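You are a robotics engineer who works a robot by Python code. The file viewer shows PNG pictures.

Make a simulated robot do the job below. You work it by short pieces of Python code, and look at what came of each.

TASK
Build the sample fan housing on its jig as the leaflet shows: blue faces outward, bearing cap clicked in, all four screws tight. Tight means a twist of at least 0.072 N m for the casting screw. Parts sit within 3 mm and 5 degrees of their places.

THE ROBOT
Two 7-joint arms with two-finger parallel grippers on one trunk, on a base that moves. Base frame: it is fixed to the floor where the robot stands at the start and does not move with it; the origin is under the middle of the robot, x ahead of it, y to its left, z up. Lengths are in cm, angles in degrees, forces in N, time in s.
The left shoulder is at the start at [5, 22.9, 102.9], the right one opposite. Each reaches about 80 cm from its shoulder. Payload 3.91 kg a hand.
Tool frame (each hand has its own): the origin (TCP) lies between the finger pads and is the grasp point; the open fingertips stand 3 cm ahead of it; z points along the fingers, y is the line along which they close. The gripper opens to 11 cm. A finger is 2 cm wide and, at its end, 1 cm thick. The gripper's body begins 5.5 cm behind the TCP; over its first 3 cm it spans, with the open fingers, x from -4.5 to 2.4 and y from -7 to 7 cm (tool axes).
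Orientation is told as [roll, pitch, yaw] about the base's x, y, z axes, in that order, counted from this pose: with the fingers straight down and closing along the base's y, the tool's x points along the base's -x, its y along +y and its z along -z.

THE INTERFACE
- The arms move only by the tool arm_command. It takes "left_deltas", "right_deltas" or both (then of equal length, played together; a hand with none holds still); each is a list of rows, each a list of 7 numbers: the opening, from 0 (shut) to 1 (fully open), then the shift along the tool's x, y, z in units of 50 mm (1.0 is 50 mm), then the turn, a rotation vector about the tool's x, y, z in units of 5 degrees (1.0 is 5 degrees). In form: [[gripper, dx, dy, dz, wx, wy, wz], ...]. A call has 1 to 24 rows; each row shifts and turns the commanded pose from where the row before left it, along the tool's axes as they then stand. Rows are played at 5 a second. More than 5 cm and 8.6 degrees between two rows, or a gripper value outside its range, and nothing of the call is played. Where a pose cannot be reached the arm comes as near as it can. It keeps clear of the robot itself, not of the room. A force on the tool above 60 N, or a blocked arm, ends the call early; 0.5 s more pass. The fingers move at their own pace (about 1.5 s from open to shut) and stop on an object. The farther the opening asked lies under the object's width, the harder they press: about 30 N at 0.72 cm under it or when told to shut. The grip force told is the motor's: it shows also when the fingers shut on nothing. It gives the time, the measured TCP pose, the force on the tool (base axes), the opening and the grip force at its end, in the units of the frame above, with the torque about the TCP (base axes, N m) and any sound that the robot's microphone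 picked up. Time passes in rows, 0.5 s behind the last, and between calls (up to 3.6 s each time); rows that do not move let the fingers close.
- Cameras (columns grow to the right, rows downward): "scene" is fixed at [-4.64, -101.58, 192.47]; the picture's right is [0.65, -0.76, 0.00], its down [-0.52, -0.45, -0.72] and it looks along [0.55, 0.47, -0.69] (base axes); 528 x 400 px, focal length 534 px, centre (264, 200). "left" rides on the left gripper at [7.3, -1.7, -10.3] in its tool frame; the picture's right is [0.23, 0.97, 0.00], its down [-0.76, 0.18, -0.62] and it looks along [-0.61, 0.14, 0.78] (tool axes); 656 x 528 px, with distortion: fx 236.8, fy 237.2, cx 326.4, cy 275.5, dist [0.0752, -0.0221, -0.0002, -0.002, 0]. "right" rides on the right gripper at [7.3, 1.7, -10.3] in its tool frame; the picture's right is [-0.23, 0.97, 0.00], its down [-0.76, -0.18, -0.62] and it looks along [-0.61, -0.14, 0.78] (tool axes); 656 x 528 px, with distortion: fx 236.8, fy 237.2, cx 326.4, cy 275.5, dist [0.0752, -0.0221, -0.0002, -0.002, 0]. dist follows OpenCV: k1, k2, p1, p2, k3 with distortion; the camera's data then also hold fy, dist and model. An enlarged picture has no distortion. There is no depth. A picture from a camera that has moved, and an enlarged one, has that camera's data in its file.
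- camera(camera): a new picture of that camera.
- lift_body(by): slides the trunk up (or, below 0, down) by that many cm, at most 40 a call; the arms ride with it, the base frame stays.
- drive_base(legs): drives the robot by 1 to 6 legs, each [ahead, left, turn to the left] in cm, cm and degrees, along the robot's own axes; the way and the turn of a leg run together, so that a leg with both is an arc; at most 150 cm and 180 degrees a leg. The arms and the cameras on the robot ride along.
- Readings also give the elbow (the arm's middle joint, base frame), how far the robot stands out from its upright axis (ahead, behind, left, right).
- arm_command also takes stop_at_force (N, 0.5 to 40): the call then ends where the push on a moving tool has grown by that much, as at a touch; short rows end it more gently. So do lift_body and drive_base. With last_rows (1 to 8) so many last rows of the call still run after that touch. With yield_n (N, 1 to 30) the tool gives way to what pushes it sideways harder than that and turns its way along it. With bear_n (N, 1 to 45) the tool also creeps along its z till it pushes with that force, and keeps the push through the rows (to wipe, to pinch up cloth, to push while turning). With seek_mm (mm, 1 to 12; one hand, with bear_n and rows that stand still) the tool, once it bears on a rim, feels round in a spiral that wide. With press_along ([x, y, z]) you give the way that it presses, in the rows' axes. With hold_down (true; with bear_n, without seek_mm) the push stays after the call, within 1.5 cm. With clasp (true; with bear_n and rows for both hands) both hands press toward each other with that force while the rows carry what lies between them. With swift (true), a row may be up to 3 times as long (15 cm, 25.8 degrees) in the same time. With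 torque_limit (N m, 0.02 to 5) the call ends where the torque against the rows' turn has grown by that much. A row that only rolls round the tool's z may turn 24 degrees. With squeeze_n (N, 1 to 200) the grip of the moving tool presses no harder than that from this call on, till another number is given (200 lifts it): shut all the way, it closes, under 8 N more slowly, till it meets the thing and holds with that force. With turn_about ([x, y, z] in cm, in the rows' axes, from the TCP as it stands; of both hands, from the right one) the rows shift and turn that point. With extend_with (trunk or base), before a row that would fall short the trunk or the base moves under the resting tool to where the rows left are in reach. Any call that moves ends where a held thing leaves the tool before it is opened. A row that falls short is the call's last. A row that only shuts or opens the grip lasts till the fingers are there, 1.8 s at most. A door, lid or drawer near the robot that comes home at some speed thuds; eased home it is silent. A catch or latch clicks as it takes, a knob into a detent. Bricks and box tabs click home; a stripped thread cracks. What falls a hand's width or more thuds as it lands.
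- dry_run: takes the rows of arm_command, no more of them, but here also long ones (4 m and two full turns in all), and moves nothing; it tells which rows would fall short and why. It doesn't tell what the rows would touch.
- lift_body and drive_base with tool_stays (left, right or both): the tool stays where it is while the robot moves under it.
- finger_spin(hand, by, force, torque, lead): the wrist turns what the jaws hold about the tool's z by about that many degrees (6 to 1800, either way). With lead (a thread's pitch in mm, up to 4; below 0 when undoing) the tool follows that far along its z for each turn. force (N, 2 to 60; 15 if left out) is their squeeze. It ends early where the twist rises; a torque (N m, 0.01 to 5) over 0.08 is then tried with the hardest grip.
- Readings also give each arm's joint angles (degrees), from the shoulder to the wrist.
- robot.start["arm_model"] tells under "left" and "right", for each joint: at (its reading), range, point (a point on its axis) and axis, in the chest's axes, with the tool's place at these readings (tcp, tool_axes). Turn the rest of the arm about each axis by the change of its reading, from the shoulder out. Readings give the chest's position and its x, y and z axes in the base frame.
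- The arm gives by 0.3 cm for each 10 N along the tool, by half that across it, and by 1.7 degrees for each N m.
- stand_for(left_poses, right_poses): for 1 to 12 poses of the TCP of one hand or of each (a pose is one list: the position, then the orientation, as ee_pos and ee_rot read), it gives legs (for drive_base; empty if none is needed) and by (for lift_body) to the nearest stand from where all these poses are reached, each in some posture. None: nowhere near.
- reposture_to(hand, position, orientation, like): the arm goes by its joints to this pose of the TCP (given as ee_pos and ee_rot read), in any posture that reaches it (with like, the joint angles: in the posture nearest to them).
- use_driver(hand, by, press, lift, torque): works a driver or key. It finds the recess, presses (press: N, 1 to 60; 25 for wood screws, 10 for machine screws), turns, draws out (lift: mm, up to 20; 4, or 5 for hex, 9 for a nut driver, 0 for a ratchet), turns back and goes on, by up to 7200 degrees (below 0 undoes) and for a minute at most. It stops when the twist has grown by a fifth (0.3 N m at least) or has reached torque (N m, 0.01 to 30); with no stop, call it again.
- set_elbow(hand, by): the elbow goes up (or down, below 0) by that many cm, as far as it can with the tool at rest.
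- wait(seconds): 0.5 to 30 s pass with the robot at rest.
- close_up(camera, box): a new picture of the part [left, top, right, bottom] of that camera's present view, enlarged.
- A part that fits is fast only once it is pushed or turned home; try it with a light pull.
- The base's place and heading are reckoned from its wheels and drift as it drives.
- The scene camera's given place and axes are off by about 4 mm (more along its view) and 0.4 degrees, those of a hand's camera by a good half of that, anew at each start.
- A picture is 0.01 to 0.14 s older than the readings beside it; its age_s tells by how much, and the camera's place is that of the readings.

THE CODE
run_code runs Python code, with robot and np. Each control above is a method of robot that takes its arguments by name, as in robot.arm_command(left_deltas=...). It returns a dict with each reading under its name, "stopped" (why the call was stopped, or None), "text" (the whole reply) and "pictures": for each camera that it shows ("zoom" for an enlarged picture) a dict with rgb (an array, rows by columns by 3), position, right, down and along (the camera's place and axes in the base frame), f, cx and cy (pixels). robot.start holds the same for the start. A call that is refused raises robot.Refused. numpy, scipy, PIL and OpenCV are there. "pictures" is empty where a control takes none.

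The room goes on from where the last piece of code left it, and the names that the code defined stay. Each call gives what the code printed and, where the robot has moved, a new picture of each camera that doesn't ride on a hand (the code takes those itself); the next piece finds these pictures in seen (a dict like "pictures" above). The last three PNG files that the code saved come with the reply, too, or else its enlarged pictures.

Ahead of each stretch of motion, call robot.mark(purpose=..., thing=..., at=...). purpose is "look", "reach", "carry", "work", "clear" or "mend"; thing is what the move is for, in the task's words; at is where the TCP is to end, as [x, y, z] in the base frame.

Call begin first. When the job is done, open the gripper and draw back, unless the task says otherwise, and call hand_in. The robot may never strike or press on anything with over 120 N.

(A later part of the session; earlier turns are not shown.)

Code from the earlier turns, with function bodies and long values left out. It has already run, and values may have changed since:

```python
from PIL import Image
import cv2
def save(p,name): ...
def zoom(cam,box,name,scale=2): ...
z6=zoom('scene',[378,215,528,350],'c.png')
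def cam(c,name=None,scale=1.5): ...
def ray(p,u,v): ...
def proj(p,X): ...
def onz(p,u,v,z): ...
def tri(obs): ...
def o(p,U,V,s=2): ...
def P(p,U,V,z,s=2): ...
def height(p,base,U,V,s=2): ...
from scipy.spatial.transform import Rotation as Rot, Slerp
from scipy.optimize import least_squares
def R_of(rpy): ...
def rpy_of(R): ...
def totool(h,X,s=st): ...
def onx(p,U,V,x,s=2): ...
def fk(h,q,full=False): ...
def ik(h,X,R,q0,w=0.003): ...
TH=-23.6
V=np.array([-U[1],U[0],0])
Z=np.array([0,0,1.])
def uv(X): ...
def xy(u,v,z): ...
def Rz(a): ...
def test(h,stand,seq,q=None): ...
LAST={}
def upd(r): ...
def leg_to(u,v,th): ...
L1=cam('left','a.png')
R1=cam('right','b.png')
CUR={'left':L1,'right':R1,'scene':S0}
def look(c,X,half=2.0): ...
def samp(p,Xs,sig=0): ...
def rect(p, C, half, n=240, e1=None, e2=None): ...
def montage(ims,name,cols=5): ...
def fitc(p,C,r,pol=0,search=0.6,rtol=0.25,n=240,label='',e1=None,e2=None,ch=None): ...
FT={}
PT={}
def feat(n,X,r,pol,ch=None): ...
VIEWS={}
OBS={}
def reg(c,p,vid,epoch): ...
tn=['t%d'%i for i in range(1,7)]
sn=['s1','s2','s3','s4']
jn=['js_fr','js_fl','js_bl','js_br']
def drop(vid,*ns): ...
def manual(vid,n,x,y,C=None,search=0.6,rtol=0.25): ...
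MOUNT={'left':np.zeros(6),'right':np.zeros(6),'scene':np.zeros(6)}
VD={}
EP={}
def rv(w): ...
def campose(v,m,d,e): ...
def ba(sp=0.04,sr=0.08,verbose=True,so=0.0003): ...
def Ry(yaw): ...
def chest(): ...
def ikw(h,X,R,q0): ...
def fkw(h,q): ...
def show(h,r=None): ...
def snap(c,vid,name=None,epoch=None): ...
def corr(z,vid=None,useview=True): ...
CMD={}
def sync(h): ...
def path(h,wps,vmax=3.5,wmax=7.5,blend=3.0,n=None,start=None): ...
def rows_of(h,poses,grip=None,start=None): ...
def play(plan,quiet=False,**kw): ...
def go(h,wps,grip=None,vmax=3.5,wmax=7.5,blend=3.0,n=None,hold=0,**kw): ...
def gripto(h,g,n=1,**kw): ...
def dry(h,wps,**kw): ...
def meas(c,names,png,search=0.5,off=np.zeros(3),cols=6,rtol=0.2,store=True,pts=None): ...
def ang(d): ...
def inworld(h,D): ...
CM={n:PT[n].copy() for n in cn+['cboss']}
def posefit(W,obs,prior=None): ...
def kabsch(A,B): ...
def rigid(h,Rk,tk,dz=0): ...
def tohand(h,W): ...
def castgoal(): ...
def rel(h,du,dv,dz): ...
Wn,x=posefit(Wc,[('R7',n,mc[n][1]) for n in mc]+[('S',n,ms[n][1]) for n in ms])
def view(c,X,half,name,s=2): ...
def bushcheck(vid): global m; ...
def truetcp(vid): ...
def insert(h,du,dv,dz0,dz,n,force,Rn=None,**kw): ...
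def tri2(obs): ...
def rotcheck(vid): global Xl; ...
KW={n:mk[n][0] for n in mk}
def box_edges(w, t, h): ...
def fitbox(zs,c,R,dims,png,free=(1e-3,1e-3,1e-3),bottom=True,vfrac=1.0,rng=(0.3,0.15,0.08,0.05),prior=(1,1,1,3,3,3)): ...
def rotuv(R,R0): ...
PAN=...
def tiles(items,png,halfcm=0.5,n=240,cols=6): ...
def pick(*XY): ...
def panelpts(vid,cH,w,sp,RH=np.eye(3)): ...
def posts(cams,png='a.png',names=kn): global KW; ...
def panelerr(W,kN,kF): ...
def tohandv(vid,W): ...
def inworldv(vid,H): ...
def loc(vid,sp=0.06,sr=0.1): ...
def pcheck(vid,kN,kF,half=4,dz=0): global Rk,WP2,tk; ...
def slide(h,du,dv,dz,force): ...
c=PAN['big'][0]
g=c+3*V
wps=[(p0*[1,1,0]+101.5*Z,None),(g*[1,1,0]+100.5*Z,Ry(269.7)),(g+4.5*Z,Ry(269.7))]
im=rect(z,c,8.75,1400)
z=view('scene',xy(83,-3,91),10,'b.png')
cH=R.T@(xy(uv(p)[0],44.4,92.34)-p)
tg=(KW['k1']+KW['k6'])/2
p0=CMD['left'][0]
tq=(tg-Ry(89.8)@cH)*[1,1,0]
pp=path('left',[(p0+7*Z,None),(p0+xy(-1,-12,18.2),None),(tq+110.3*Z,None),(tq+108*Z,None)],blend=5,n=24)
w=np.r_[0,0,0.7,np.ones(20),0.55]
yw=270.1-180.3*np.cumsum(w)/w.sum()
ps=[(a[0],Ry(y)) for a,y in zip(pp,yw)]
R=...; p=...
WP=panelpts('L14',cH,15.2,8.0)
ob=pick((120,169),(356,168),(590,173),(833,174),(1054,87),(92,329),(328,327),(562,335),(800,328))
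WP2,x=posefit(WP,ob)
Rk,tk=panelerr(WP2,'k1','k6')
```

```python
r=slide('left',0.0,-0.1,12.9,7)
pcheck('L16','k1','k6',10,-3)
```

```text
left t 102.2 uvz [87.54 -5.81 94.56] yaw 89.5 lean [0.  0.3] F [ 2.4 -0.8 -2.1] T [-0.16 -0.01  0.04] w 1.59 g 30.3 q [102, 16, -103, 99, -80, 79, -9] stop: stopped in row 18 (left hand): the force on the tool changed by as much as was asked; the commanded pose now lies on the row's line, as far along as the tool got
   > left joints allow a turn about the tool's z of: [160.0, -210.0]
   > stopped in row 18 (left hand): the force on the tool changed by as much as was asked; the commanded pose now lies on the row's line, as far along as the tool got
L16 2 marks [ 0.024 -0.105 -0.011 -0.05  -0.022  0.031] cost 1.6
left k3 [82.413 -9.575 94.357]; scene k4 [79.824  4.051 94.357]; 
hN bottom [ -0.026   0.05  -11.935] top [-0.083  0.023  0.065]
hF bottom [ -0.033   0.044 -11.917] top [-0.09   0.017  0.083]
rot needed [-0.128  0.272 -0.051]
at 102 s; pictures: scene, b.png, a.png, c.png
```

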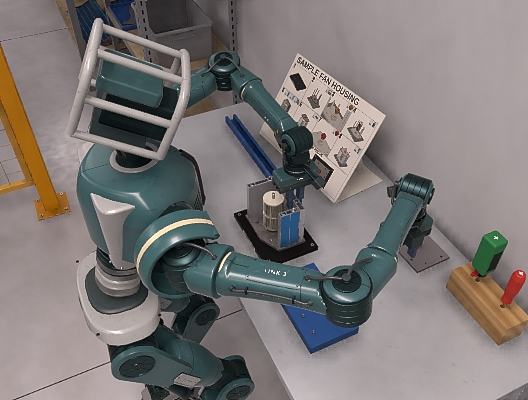

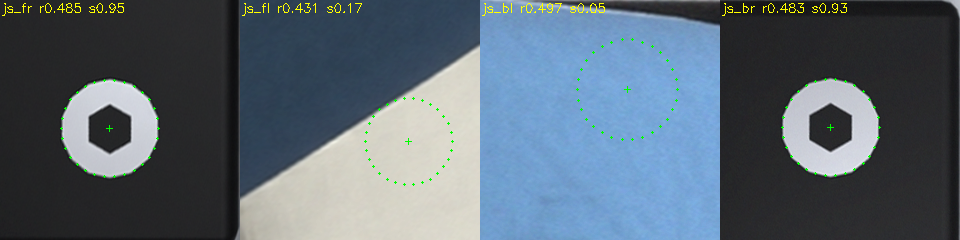

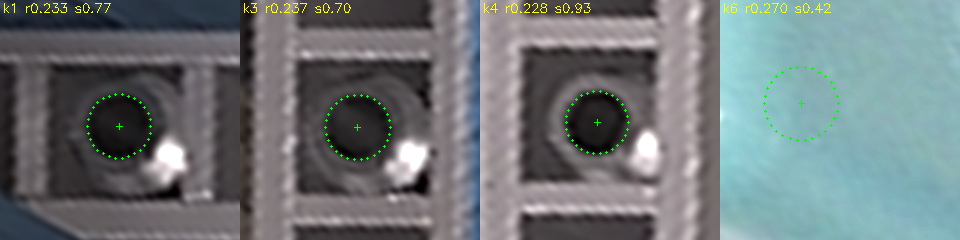

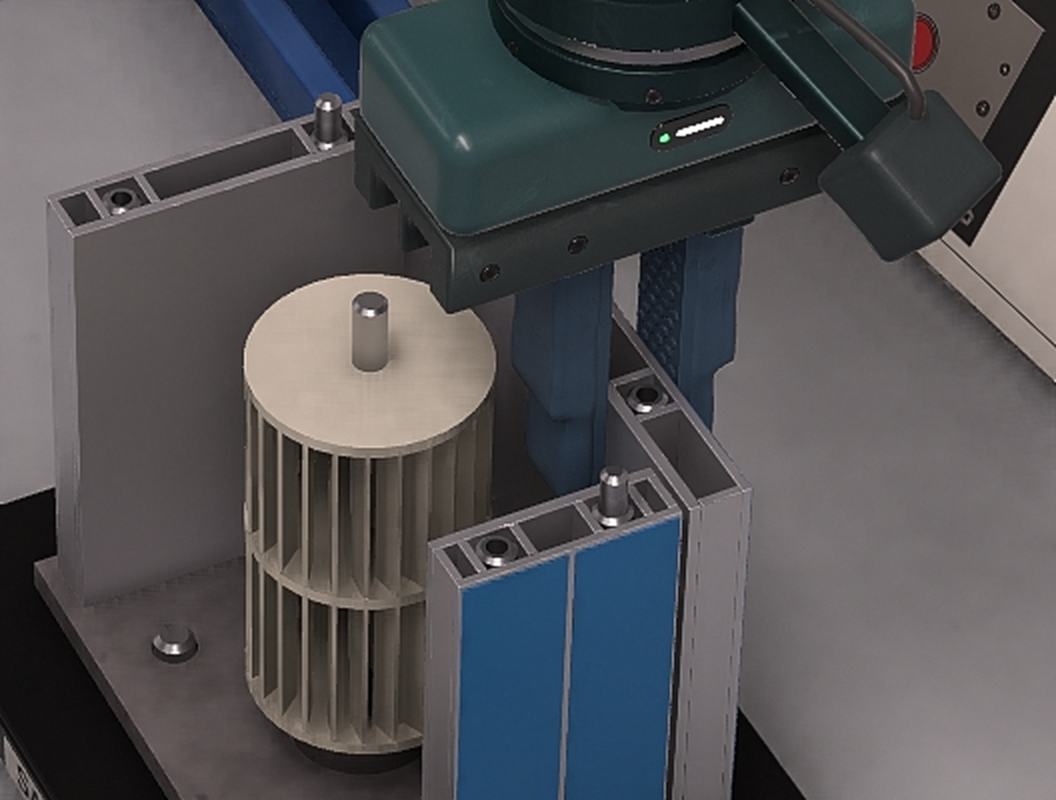

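```python
L14=corr(dict(CUR['left']),'L14')
robot.mark(purpose='clear',thing='wide back panel',at=xy(84,25,116).tolist())
r=gripto('left',0.2,quiet=True)
p0=CMD['left'][0]
r=go('left',[(p0*[1,1,0]+103*Z,None),(xy(84,25,116),Ry(180))],vmax=4,blend=3)
snap('left','L17','a.png');meas('left',jn+sn+['cap']+tn,'b.png');loc('L17');posts(['left','scene'],'b.png')
z=view('scene',xy(83,-3,91),11,'c.png')
poly=np.array([(95.347,-59.512),(102.91,-62.494),(103.473,-69.243),(99.509,-78.57),(89.399,-74.316)],np.float32);M=cv2.moments(poly)
print('COM from boss',uv(np.array([M['m10']/M['m00'],M['m01']/M['m00'],0])-P(z6,399,153,81.65)))
for nm,q,zz in(('pelvis',(805,420),88),('pelvis',(805,420),80),('hipR',(810,290),70),('kneeR',(760,182),45),('kneeL',(656,355),45),('edge',(700,285),80)): print(nm,uv(P(L14,*q,zz,1.5)))
def pose(u,v,z,yaw): return xy(u,v,z).tolist()+[0,0,(yaw+TH+180)%360-180]
print(robot.stand_for(right_poses=[pose(116.8,-24.2,84,105),pose(82.7,-2.8,99,-77),pose(83.3,-36.3,85.7,-120),pose(118.8,-44.6,99,180),pose(118.8,-44.6,108,180)])['text'])
qn=np.array([100,49,-96,84,-84,92,-56.])
for stand in[(45.5,-23,35,113),(47,-21,30,113)]:
    print(stand)
    test('right',stand,[('top',(116.8,-24.2,84,-255)),('jig',(82.7,-2.8,99,-77)),('cap',(83.3,-36.3,85.7,-120)),('jig',(82.7,-2.8,99,-120)),('drv',(118.8,-44.6,99,-180)),('drv up',(118.8,-44.6,108,-180))],qn)
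```

```text
left t 106.4 uvz [ 83.79  25.05 115.85] yaw -180.0 lean [ 0.2 -0.1] F [-0.3 -1.5 -0.2] T [-0.01 -0.   -0.03] w 2.18 g 0.1 q [132, 64, -101, 105, -64, 111, 45] stop: None
   > left joints allow a turn about the tool's z of: [220.0, -130.0]
L17 8 marks [-0.05  -0.017  0.068 -0.017  0.097 -0.014] cost 2.8
left k1 [87.559 -6.826 94.356]; left k3 [82.428 -9.594 94.357]; left k4 [79.836  4.039 94.357]; left k6 [87.616  1.181 94.358]; scene k1 [87.551 -6.819 94.356]; scene k3 [82.42  -9.583 94.357]; scene k4 [79.827  4.049 94.357]; scene k6 [87.61   1.181 94.358]; 
COM from boss [ -0.849  -0.441 -81.65 ]
pelvis [51.047  3.825 88.   ]
pelvis [40.885  8.203 80.   ]
hipR [44.134 -5.339 70.   ]
kneeR [ 42.74  -15.222  45.   ]
kneeL [42.688 18.163 45.   ]
edge [64.87 -5.04 80.  ]
legs: None
by: None
(45.5, -23, 35, 113)
top [  85.   44. -103.   50.  -82.   75.  116.] 0.0 elbow [ 29. -43.  -3.]
jig [100.  24. -92. 102. -81.  90.  10.] 0.0 elbow [ 34. -34.   5.]
cap [  87.   96. -110.  144. -109.   76.   26.] 0.29 elbow [  4. -54.  -1.]
jig [100.  24. -92. 102. -81.  90.  53.] 0.0 elbow [ 34. -34.   5.]
drv [101.  66. -97.  52. -88.  95.  21.] 0.0 elbow [ 19. -50.   2.]
drv up [111.  61. -96.  44. -92. 106.  17.] 0.0 elbow [ 21. -49.   6.]
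(47, -21, 30, 113)
top [  85.   40. -102.   51.  -83.   75.  116.] 0.0 elbow [ 30. -41.  -3.]
jig [100.  20. -92. 103. -81.  89.  10.] 0.0 elbow [ 34. -32.   5.]
cap [  87.   92. -110.  144. -109.   76.   24.] 0.38 elbow [  6. -54.  -1.]
jig [100.  20. -92. 103. -81.  89.  53.] 0.0 elbow [ 34. -32.   5.]
drv [100.  62. -97.  52. -88.  94.  20.] 0.0 elbow [ 21. -49.   3.]
drv up [110.  57. -96.  44. -90. 105.  17.] 0.0 elbow [ 23. -48.   6.]
at 106 s; pictures: scene, a.png, b.png, c.png
```

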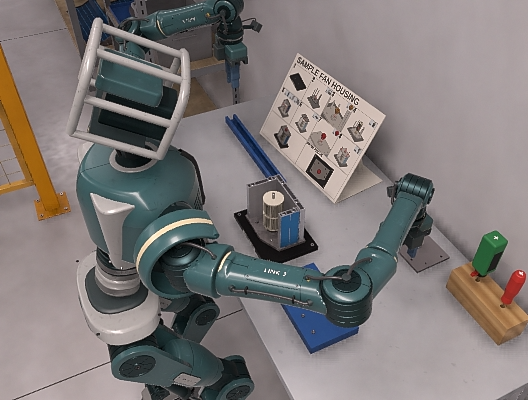

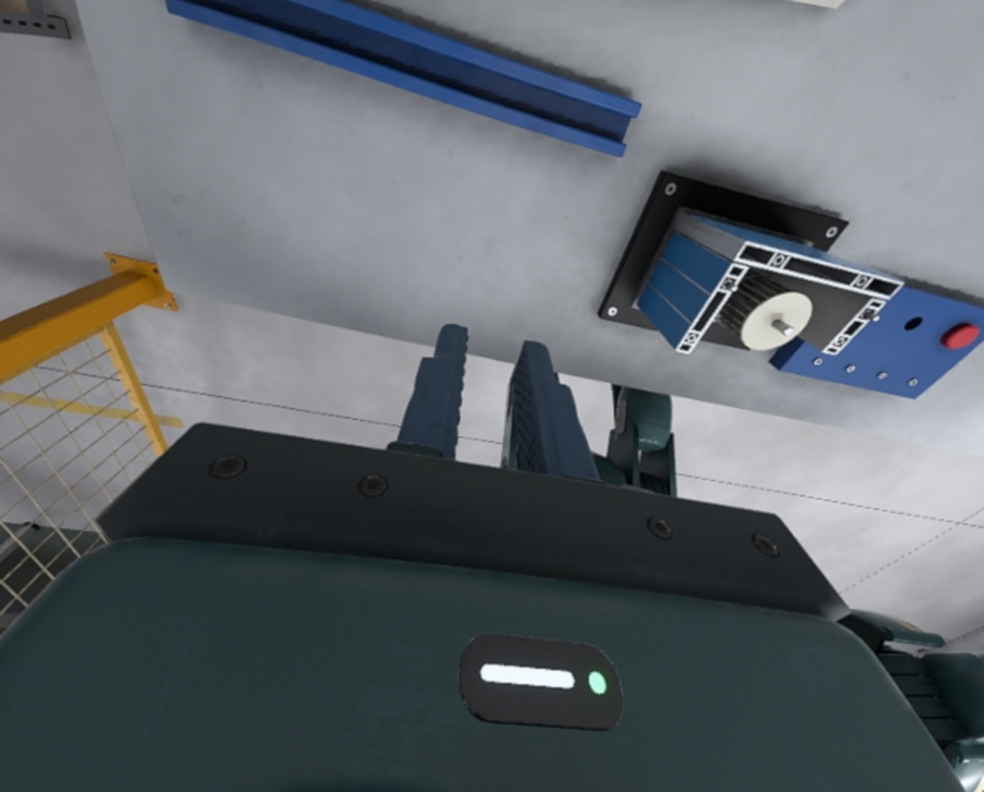

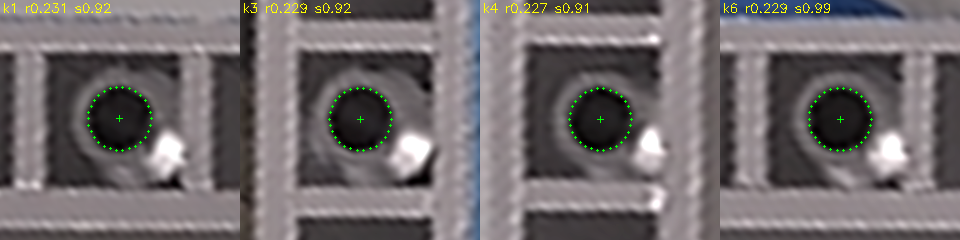

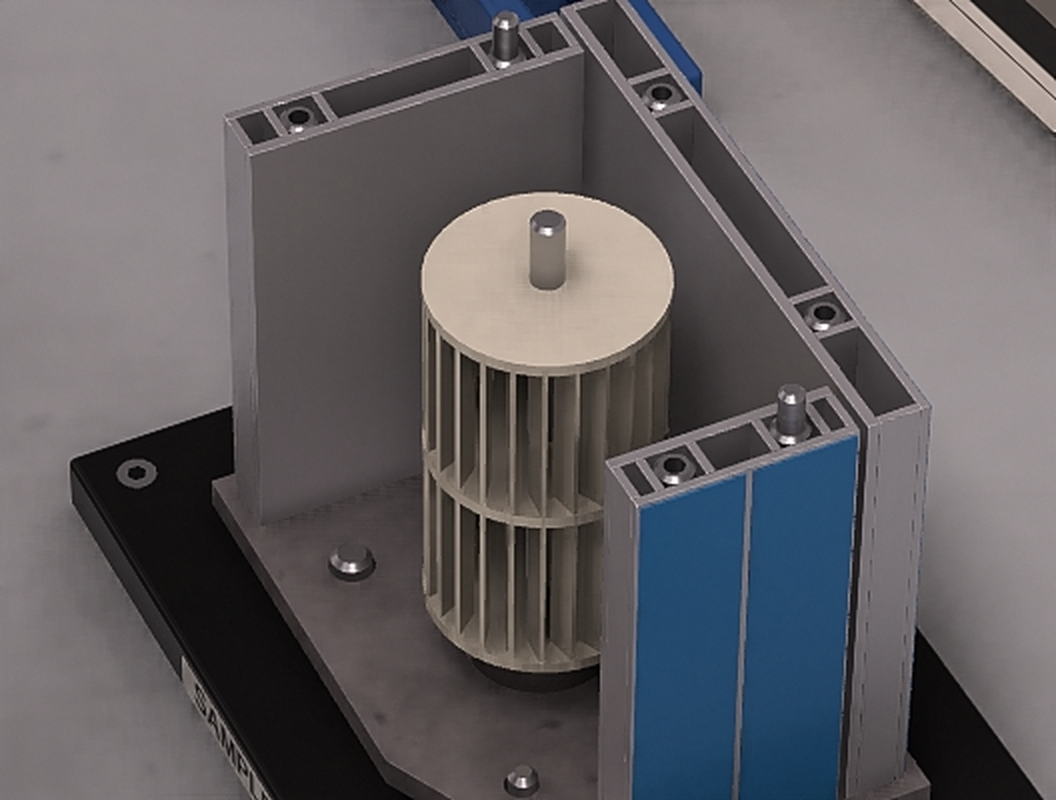

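```python
ba(sp=0.07,sr=0.1,verbose=1)
for n in jn+tn+sn+['cap']: print(n,uv(PT[n]))
PT['rtip']=xy(82.65,-2.8,95.72);ms=meas('scene',['rtip'],'a.png',store=False);ml=meas('left',['rtip'],'a.png',store=False)
X,e=tri2([('S',ms['rtip'][1]),('L17',ml['rtip'][1])]);print('rotor tip',uv(X),e)
feat('tboss',xy(116.7,-24.15,81.75),1.8,0)
ms=meas('scene',['tboss'],'a.png',store=False);print(uv(ms['tboss'][0]),ms['tboss'][2:])
Rk,tk=kabsch([CM['c%d'%i] for i in(1,3,4,6)]+[CM['c1']+Z],[PT['t%d'%i] for i in(1,3,4,6)]+[PT['t1']+Z])
X=Rk@CM['cboss']+tk;X[2]=PT['t1'][2]+1.0;PT['tboss']=X;print('tboss from casting',uv(X))
lg=leg_to(46,-10,25);print(lg)
robot.mark(purpose='reach',thing='top plate',at=(X+2.1*Z).tolist())
r=upd(robot.drive_base(legs=[lg]));sync('left');sync('right');show('right');show('left');print(r['robot x, y, heading'])
EPOCH=2
snap('right','R18','b.png');snap('left','L18','c.png')
```

```text
mount left [-0.023  0.049  0.094  0.136 -0.15   0.097] +- [0.03 0.07 0.08 0.05 0.04 0.05]
mount right [-0.333 -0.03  -0.109 -0.045  0.109 -0.097] +- [0.02 0.07 0.08 0.04 0.04 0.04]
mount scene [-0.396  0.387  0.349  0.119 -0.118  0.084] +- [0.11 0.12 0.13 0.03 0.04 0.04]
L17 [ 0.01   0.015  0.089 -0.019  0.039 -0.021] rms 0.007 worst js_br 0.012
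{} cost 54.9
js_fr [ 76.565 -12.414  81.636]
js_fl [76.617  7.003 81.637]
js_bl [90.031  6.967 81.638]
js_br [ 89.98  -12.449  81.639]
t1 [111.643 -20.12   80.774]
t2 [113.87  -17.26   80.775]
t3 [116.673 -17.187  80.774]
t4 [119.739 -30.723  80.775]
t5 [114.536 -30.862  80.774]
t6 [111.859 -28.127  80.774]
s1 [ 76.242 -22.225  83.002]
s2 [ 76.227 -27.233  83.001]
s3 [ 76.214 -32.238  83.003]
s4 [ 76.2   -37.243  83.003]
cap [ 83.21  -36.259  83.505]
rotor tip [82.731 -2.787 95.804] [0.001, 0.001]
[116.743 -24.079  81.75 ] (np.float64(0.1816160553007889), np.float64(1.6885275664484387))
tboss from casting [116.682 -23.977  81.774]
[-0.627173444206027, -3.5913183121702263, 25.5]
right t 108.1 uvz [106.1  -13.23  98.98] yaw -63.3 lean [ 0.05 -0.31] F [-0.7 -0.2  0.8] T [0.01 0.01 0.  ] w 6.92 g 0.0 q [100, 49, -96, 84, -84, 92, -56] stop: None
left t 108.1 uvz [ 66.11  35.1  115.94] yaw -153.6 lean [ 0.31 -0.18] F [ 0.7 -0.1  0.4] T [-0.02  0.   -0.01] w 2.18 g 0.0 q [132, 64, -101, 105, -64, 111, 45] stop: None
[38.31, -27.72, 2.5]
at 108 s; pictures: scene, a.png, b.png, c.png
```

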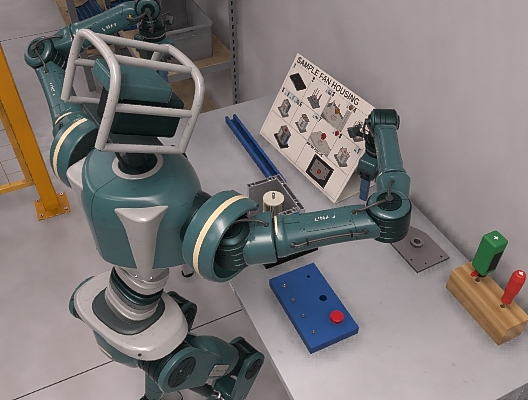

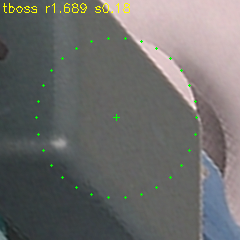

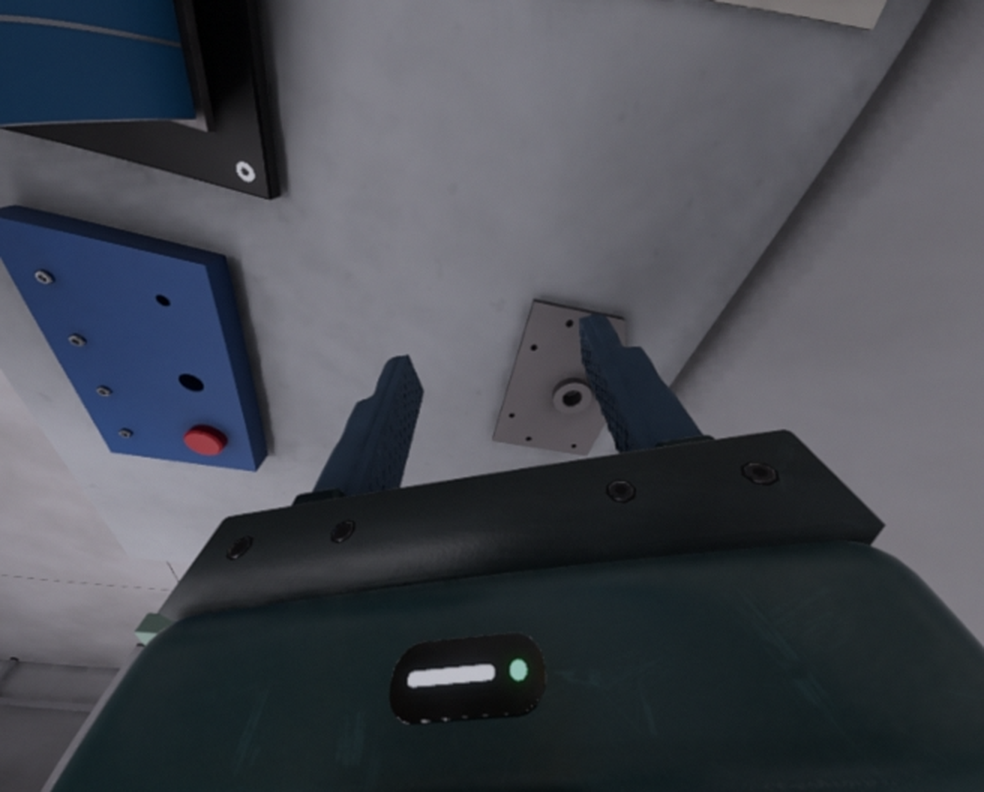

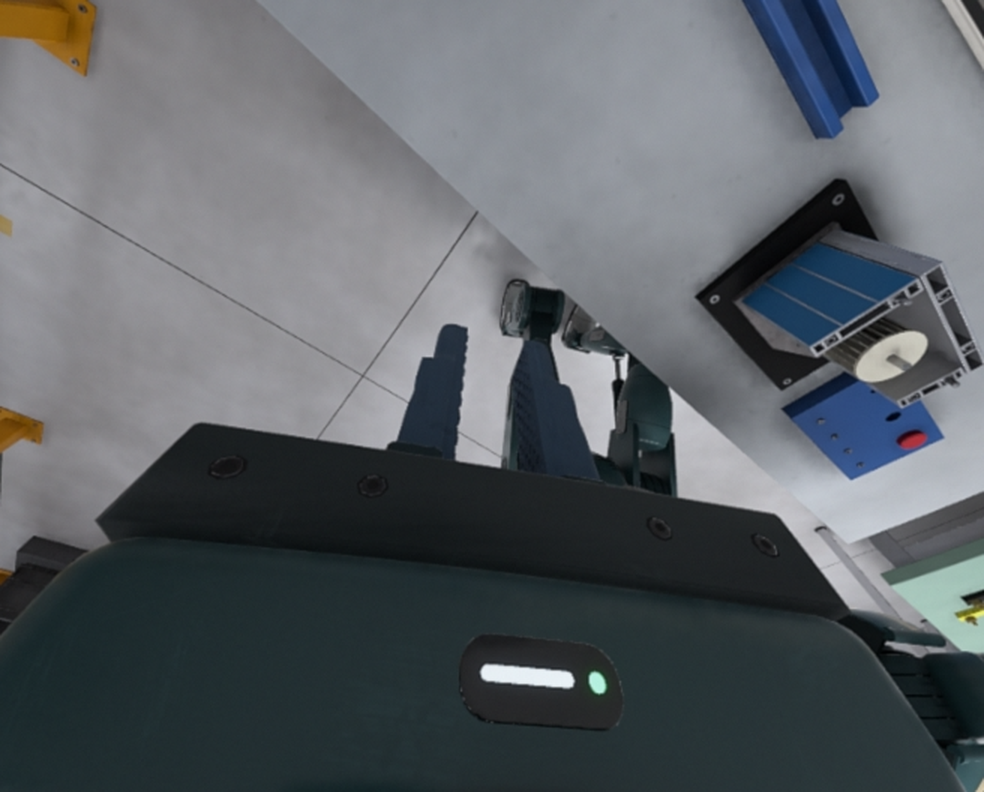

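```python
def locepoch(e,sp=0.07,sr=0.1):
    vids=[v for v in VIEWS if VIEWS[v]['epoch']==e and any(k[0]==v for k in OBS)]
    dat=[(VIEWS[v],np.array([PT[k[1]] for k in OBS if k[0]==v]),np.array([OBS[k] for k in OBS if k[0]==v])) for v in vids]
    def f(x):
        r=[x[:3]/1.5]
        for i,(W,X,O) in enumerate(dat):
            d=x[3+6*i:9+6*i];p,R=campose(W,MOUNT[W['cam']],d,x[:3]);c=(X-p)@R
            r+=[((c[:,:2]/c[:,2:]-O)/0.0003).ravel(),d/np.array([sp]*3+[sr]*3)]
        return np.concatenate(r)
    s=least_squares(f,np.zeros(3+6*len(vids)),loss='soft_l1',f_scale=2);EP[e]=s.x[:3]
    for i,v in enumerate(vids): VD[v]=s.x[3+6*i:9+6*i]
    print('epoch',e,EP[e],'cost %.1f'%s.cost,vids[-1],len(dat[-1][1]),VD[vids[-1]])
def W2O(p,R=None):
    e=EP.get(EPOCH,np.zeros(3));Re=rv([0,0,e[2]]);c0=np.array([76,-50,0])
    return (c0+Re.T@(np.array(p)-c0-np.array([e[0],e[1],0])),None if R is None else Re.T@R)
meas('right',['js_br','cap']+sn+tn,'a.png',search=0.9);meas('left',jn+['cap'],'b.png',search=0.9);locepoch(2)
def enh(im): 
    g=cv2.cvtColor(im,cv2.COLOR_RGB2LAB);g[...,0]=cv2.createCLAHE(3,(4,4)).apply(g[...,0]);return cv2.cvtColor(g,cv2.COLOR_LAB2RGB)
ims=[]
for p_,v in((L1,'L1'),(R1,'R1')):
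    pc=corr(dict(p_),v);im=cv2.resize(enh(p_['rgb'].copy()),None,fx=2,fy=2)
    for u_,col in((126,(255,0,0)),(130,(0,255,0)),(135,(0,0,255))):
        for q in proj(pc,[xy(u_,vv,0) for vv in np.arange(-200,200,12)]): cv2.circle(im,tuple((q*2).astype(int).tolist()),2,col,-1)
    ims.append(im[400:900])
Image.fromarray(np.vstack(ims)).save('c.png')
pc=corr(CUR['right']);print('back edge',uv(P(pc,680,380,80,1.5)),uv(P(pc,900,50,80,1.5)))
```

```text
epoch 2 [ 0.021 -0.115 -0.055] cost 3.6 L18 3 [-0.007 -0.067  0.03  -0.033 -0.037  0.017]
back edge [126.663 -20.634  80.   ] [126.088   1.982  80.   ]
at 108 s; pictures: a.png, b.png, c.png
```

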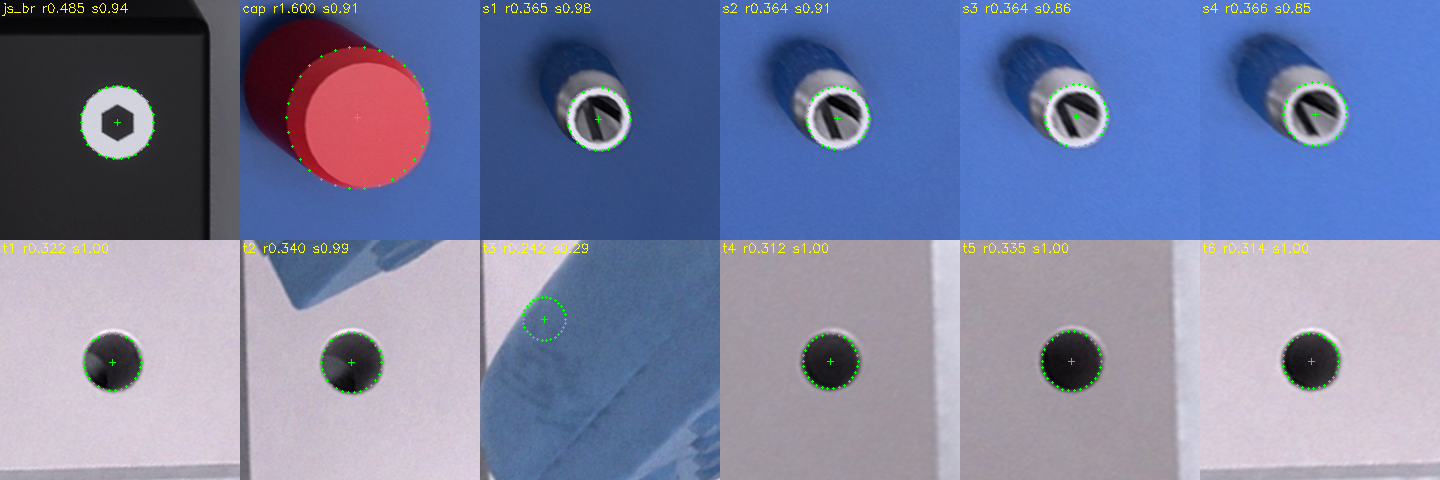

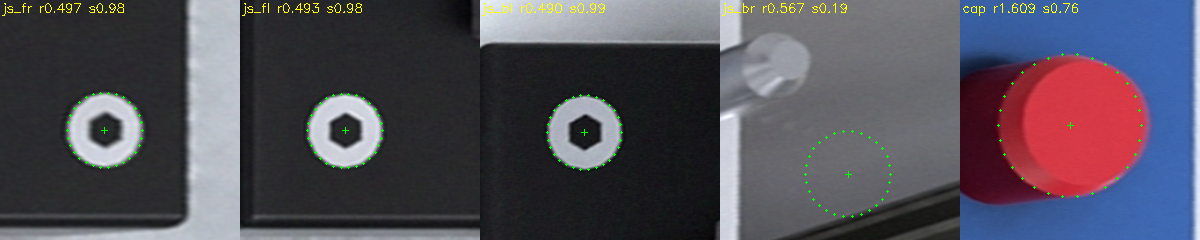

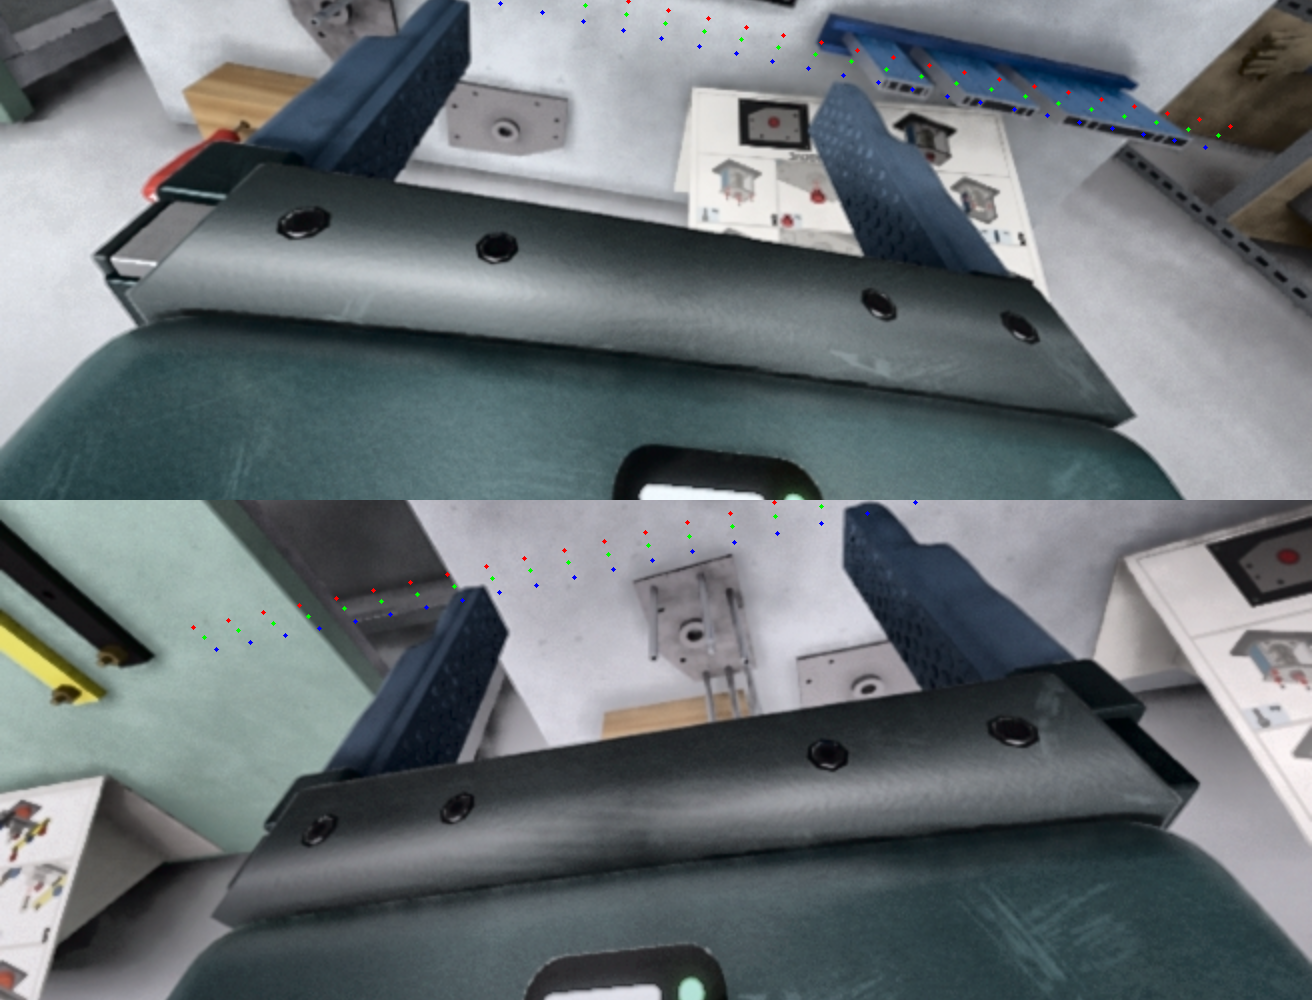

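```python
def yawpath(h,wps,y0,y1,n,w=None,blend=3):
    pp=path(h,[(W2O(p)[0],None) for p in wps],blend=blend,n=n)
    if w is None: w=np.ones(n);w[[0,-1]]=.35;w[[1,-2]]=.75
    yw=y0+(y1-y0)*np.cumsum(w)/np.sum(w)
    return [(a[0],W2O(a[0],Ry(y))[1]) for a,y in zip(pp,yw)]
TB=PT['tboss'].copy()
ps=yawpath('right',[xy(112.5,-22,95),TB*[1,1,0]+88*Z],-63.3,-250,14,blend=5)
print(robot.dry_run(right_deltas=rows_of('right',ps))['text'])
r=play({'right':(ps,0.47)},swift=True)
snap('right','R19','a.png');m=meas('right',tn+['js_br'],'b.png');locepoch(2)
m=meas('right',['tboss'],'c.png',store=False);p,R=truetcp('R19');print(uv(p),np.degrees(uv(R[:,2])),uv(m['tboss'][0]),m['tboss'][2:])
```

```text
every row is in reach
right t 111.3 uvz [116.53 -23.84  88.07] yaw 110.2 lean [-0.07  0.19] F [-0.6 -0.3  0. ] T [ 0.02 -0.02  0.02] w 5.12 g 0.1 q [88, 47, -101, 53, -84, 80, 102] stop: None
   > right joints allow a turn about the tool's z of: [70.0, -270.0]
epoch 2 [-0.019 -0.1   -0.123] cost 7.4 R19 5 [-0.036  0.007 -0.035  0.092  0.005 -0.148]
[116.579 -24.099  88.014] [ -0.043   0.307 -57.295] [116.657 -23.994  81.774] (np.float64(0.5631623928031388), np.float64(1.8034349452452163))
at 111 s; pictures: scene, a.png, b.png, c.png
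```

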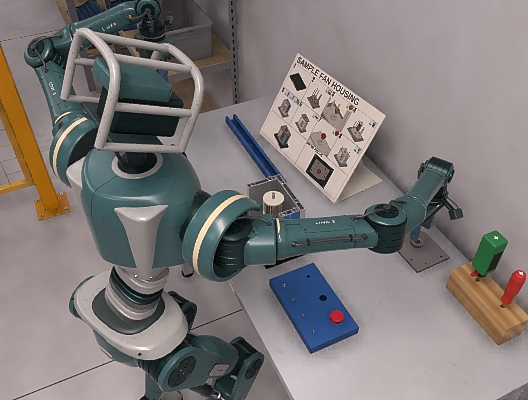

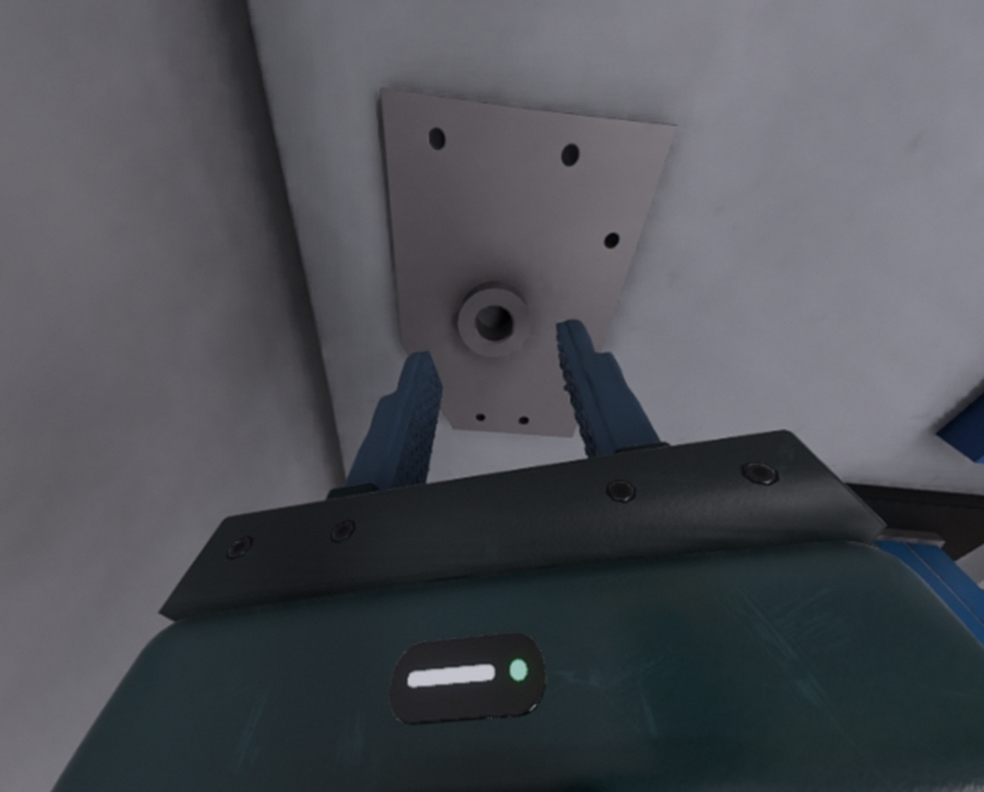

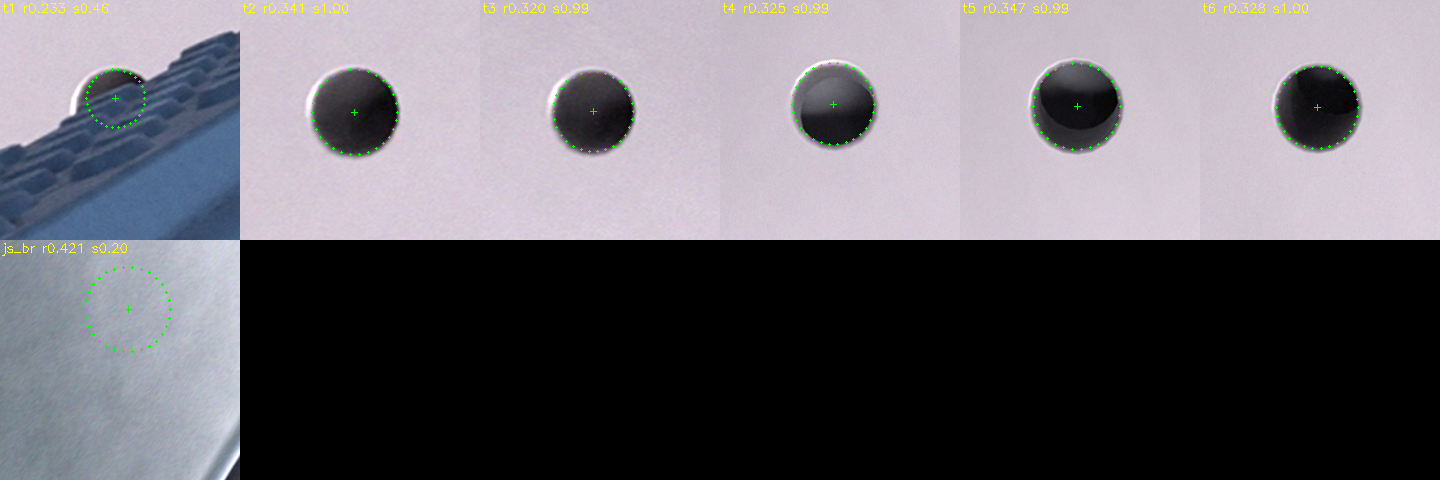

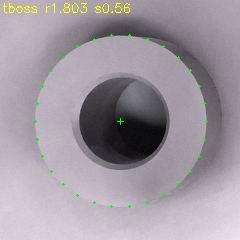

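```python
PT['tboss']=m['tboss'][0]
zcam=view('scene',VIEWS['R19']['pos'],4,'c.png')
r=go('right',[rel('right',0.06,0.08,-4.08)],n=4,stop_at_force=4)
r=gripto('right',0.0)
snap('right','R20');TM={n:PT[n].copy() for n in tn+['tboss']}
meas('right',tn,'b.png');loc('R20');TH_=tohandv('R20',TM);print(TH_['tboss']);drop('R20',*tn)
def topgoal():
    Rk,tk=kabsch([TM['t%d'%i] for i in range(1,7)],[KW['k%d'%i]+0.78*Z for i in range(1,7)]);return {n:Rk@TM[n]+tk for n in TM},Rk,tk
TG,Rk,tk=topgoal();p,R=truetcp('R20');pg=Rk@p+tk;dy=np.degrees(np.arctan2(Rk[1,0],Rk[0,0]))%360;print(uv(pg),dy)
robot.mark(purpose='carry',thing='top plate',at=pg.tolist())
ps=yawpath('right',[p+6*Z,xy(106,-18,101.5),pg+4*Z,pg+2.3*Z],-250,-250+dy,24,w=np.r_[0,0.2,0.7,np.ones(19),0.8,0.4],blend=5)
for a,b in ps: print(uv(a).round(1),end=' ')
print(robot.dry_run(right_deltas=rows_of('right',ps))['text'])
assert 3.3<LAST['right_width']<3.7
r=play({'right':(ps,0.0)})
snap('right','R21','a.png');snap('left','L19','b.png')
```

```text
right t 113.5 uvz [116.68 -23.85  83.84] yaw 110.2 lean [0.15 0.16] F [-0.1 -0.2 -1. ] T [-0.    0.01  0.  ] w 5.12 g 0.0 q [83, 46, -101, 50, -84, 75, 100] stop: None
   > right joints allow a turn about the tool's z of: [70.0, -270.0]
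right t 114.2 uvz [116.69 -23.84  83.83] yaw 110.2 lean [0.15 0.16] F [0.4 0.7 0.1] T [0.01 0.   0.  ] w 3.5 g 30.1 q [83, 46, -100, 50, -84, 75, 100] stop: None
   > right_mean force: [0.12, 0.04, 0.25]
   > right joints allow a turn about the tool's z of: [70.0, -270.0]
R20 4 marks [-0.044 -0.015  0.009  0.165 -0.076 -0.136] cost 5.6
[-0.058 -0.067  2.076]
[82.72  -2.695 98.212] 178.026059053547
[116.7 -23.8  85. ] [116.6 -23.8  86.9] [116.2 -23.7  89. ] [115.3 -23.2  90.9] [114.  -22.5  92.6] [112.6 -21.6  94.3] [111.1 -20.8  95.9] [109.6 -19.9  97.5] [108.1 -19.1  99. ] [106.5 -18.1 100.2] [104.8 -17.  101.1] [102.9 -15.9 101.5] [101.  -14.6 101.7] [ 99.  -13.3 101.7] [ 97.1 -12.  101.8] [ 95.1 -10.7 101.8] [ 93.1  -9.5 101.9] [ 91.2  -8.2 102. ] [ 89.2  -6.9 102. ] [ 87.2  -5.6 102.1] [ 85.3  -4.3 102.1] [ 83.5  -3.2 101.9] [ 82.7  -2.6 101.3] [ 82.7  -2.6 100.5] every row is in reach
right t 119.4 uvz [ 82.48  -2.46 100.54] yaw -71.9 lean [-0.06 -0.13] F [ 0.1 -0.7 -3.7] T [0.01 0.01 0.01] w 3.48 g 29.7 q [101, 35, -90, 119, -78, 92, 2] stop: None
   > right joints allow a turn about the tool's z of: [170.0, -170.0]
at 119 s; pictures: scene, c.png, a.png, b.png
```

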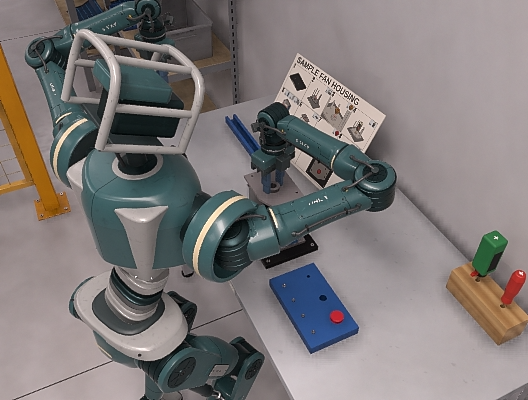

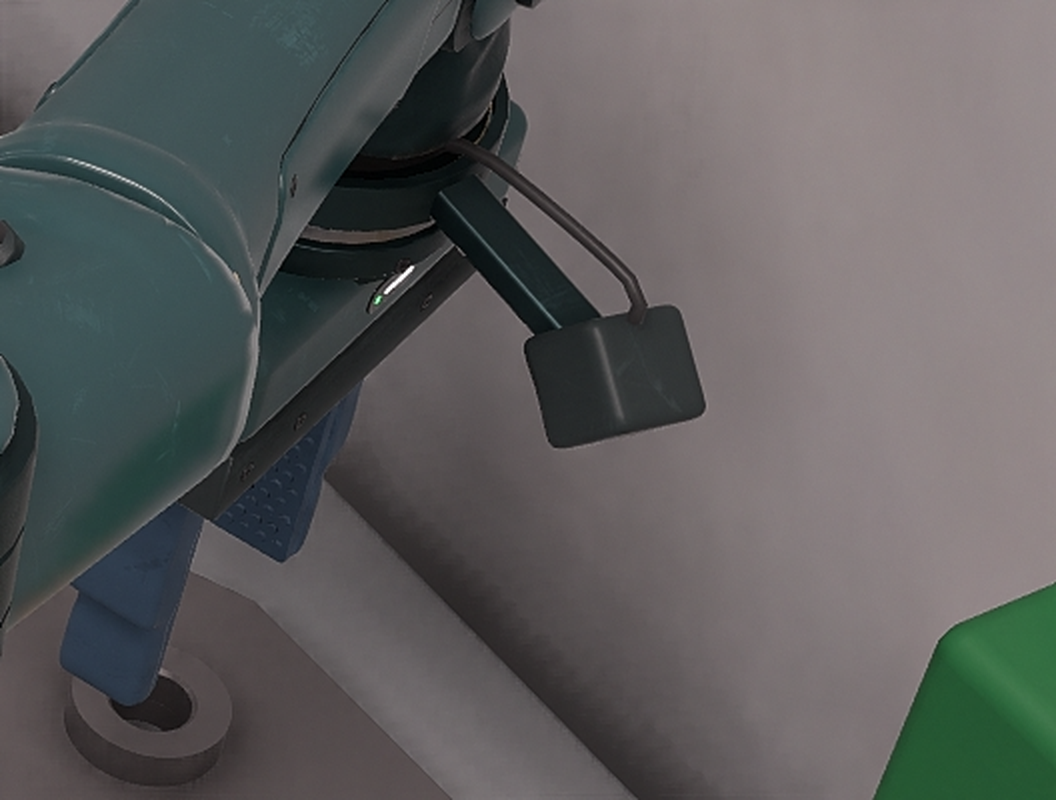

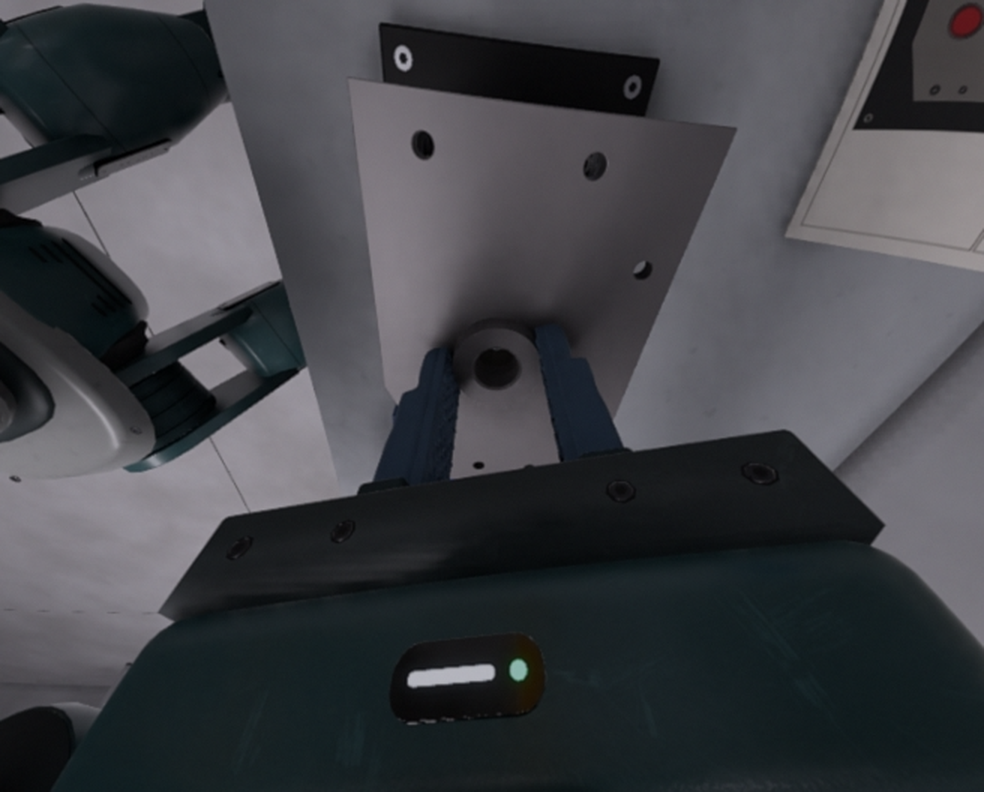

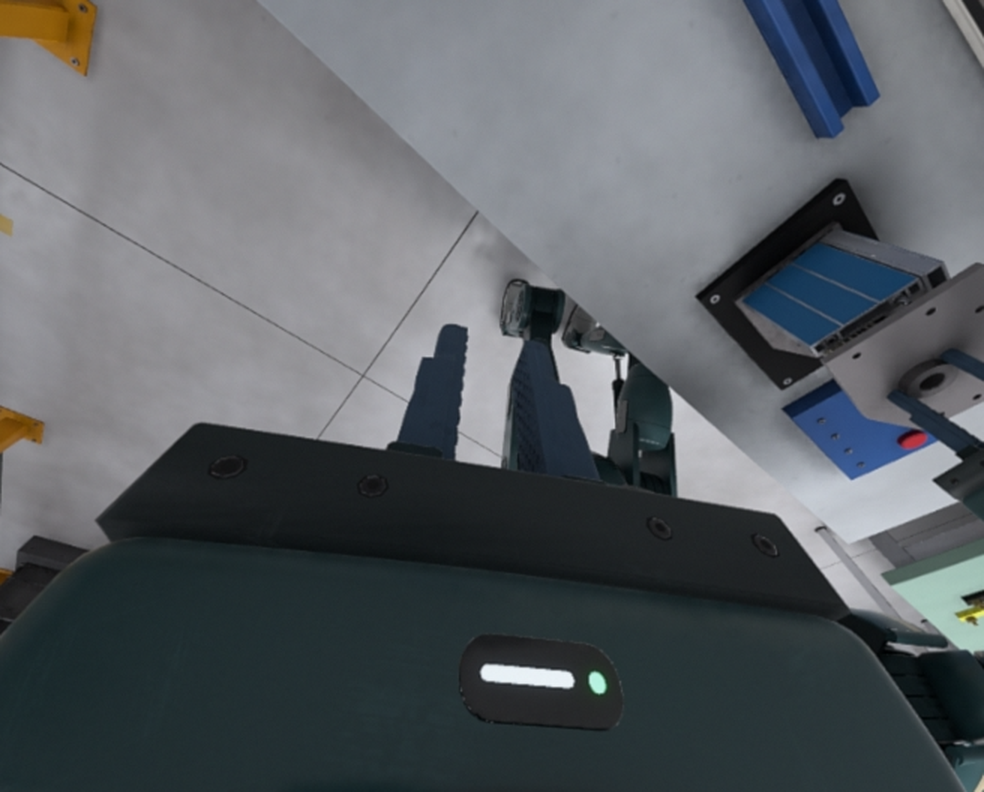

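```python
def jointfit(W,obs,prior=(1,1,1,3,3,3),sp=0.07,sr=0.1):
    c0=np.mean(list(W.values()),0);vids=sorted({v for v,_,_ in obs if v!='S'})
    def tf(x,X): return c0+rv(x[3:6])@(X-c0)+x[:3]
    def f(x):
        r=[];cp={'S':campose(VIEWS['S'],MOUNT['scene'],None,None)};r2=[x[:6]/np.array(prior)]
        for i,v in enumerate(vids):
            d=x[6+6*i:12+6*i];Wv=VIEWS[v];cp[v]=p,R=campose(Wv,MOUNT[Wv['cam']],d,EP.get(Wv['epoch']));r2.append(d/np.array([sp]*3+[sr]*3))
            for k in OBS:
                if k[0]==v: c=R.T@(PT[k[1]]-p);r2.append((c[:2]/c[2]-OBS[k])*c[2]/0.008)
        for v,n,ob in obs:
            p,R=cp[v];c=R.T@(tf(x,W[n])-p);r.append((c[:2]/c[2]-ob)*c[2]/0.01)
        return np.concatenate(r+r2)
    s=least_squares(f,np.zeros(6+6*len(vids)),loss='soft_l1',f_scale=2)
    print('res mm',[(v,n,round(float(e),2)) for (v,n,_),e in zip(obs,np.linalg.norm(s.fun[:2*len(obs)].reshape(-1,2),axis=1)*.1)])
    for i,v in enumerate(vids): VD[v]=s.x[6+6*i:12+6*i]
    return {n:tf(s.x,W[n]) for n in W},s.x[:6]
for n in tn: FT[n]=(0.33,-1,None)
meas('left',jn,'a.png');loc('L19')
def topcheck(vid,lv='L19'):
    global Wn,Rk,tk,TH_
    meas('right',['js_bl','js_fl'],'a.png');loc(vid)
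    Wc=inworldv(vid,TH_);ob=[]
    for c,v,png in(('right',vid,'a.png'),('left',lv,'b.png'),('scene','S','c.png')):
        mm=meas(c,tn,png,store=False,pts=Wc);ob+=[(v,n,mm[n][1]) for n in mm if mm[n][2]>0.85]
    Wn,x=jointfit(Wc,ob);TH_=tohandv(vid,Wn);print('in hand moved',uv(x[:3]),uv(x[3:]))
    for n in tn: print(n,uv(Wn[n]-TG[n]))
    Rk,tk=kabsch([Wn[n] for n in Wn],[TG[n] for n in Wn]);print('rot needed',uv(np.degrees(Rot.from_matrix(Rk).as_rotvec())))
topcheck('R21')
```

```text
L19 3 marks [-0.012 -0.073  0.017 -0.047 -0.013  0.056] cost 1.6
R21 2 marks [ 0.039 -0.004 -0.068 -0.026 -0.015 -0.097] cost 1.4
res mm [('R21', 't3', 0.01), ('R21', 't4', 0.15), ('R21', 't5', 0.11), ('L19', 't4', 0.02), ('L19', 't5', 0.07), ('S', 't1', 0.04), ('S', 't4', 0.02)]
in hand moved [ 0.002  0.022 -0.024] [-0.155 -0.105  0.029]
t1 [-0.054  0.128  2.242]
t2 [-0.063  0.135  2.233]
t3 [-0.063  0.145  2.232]
t4 [-0.018  0.153  2.27 ]
t5 [-0.018  0.136  2.272]
t6 [-0.027  0.127  2.265]
rot needed [-0.163  0.026  0.191]
at 119 s; pictures: a.png, b.png, c.png
```

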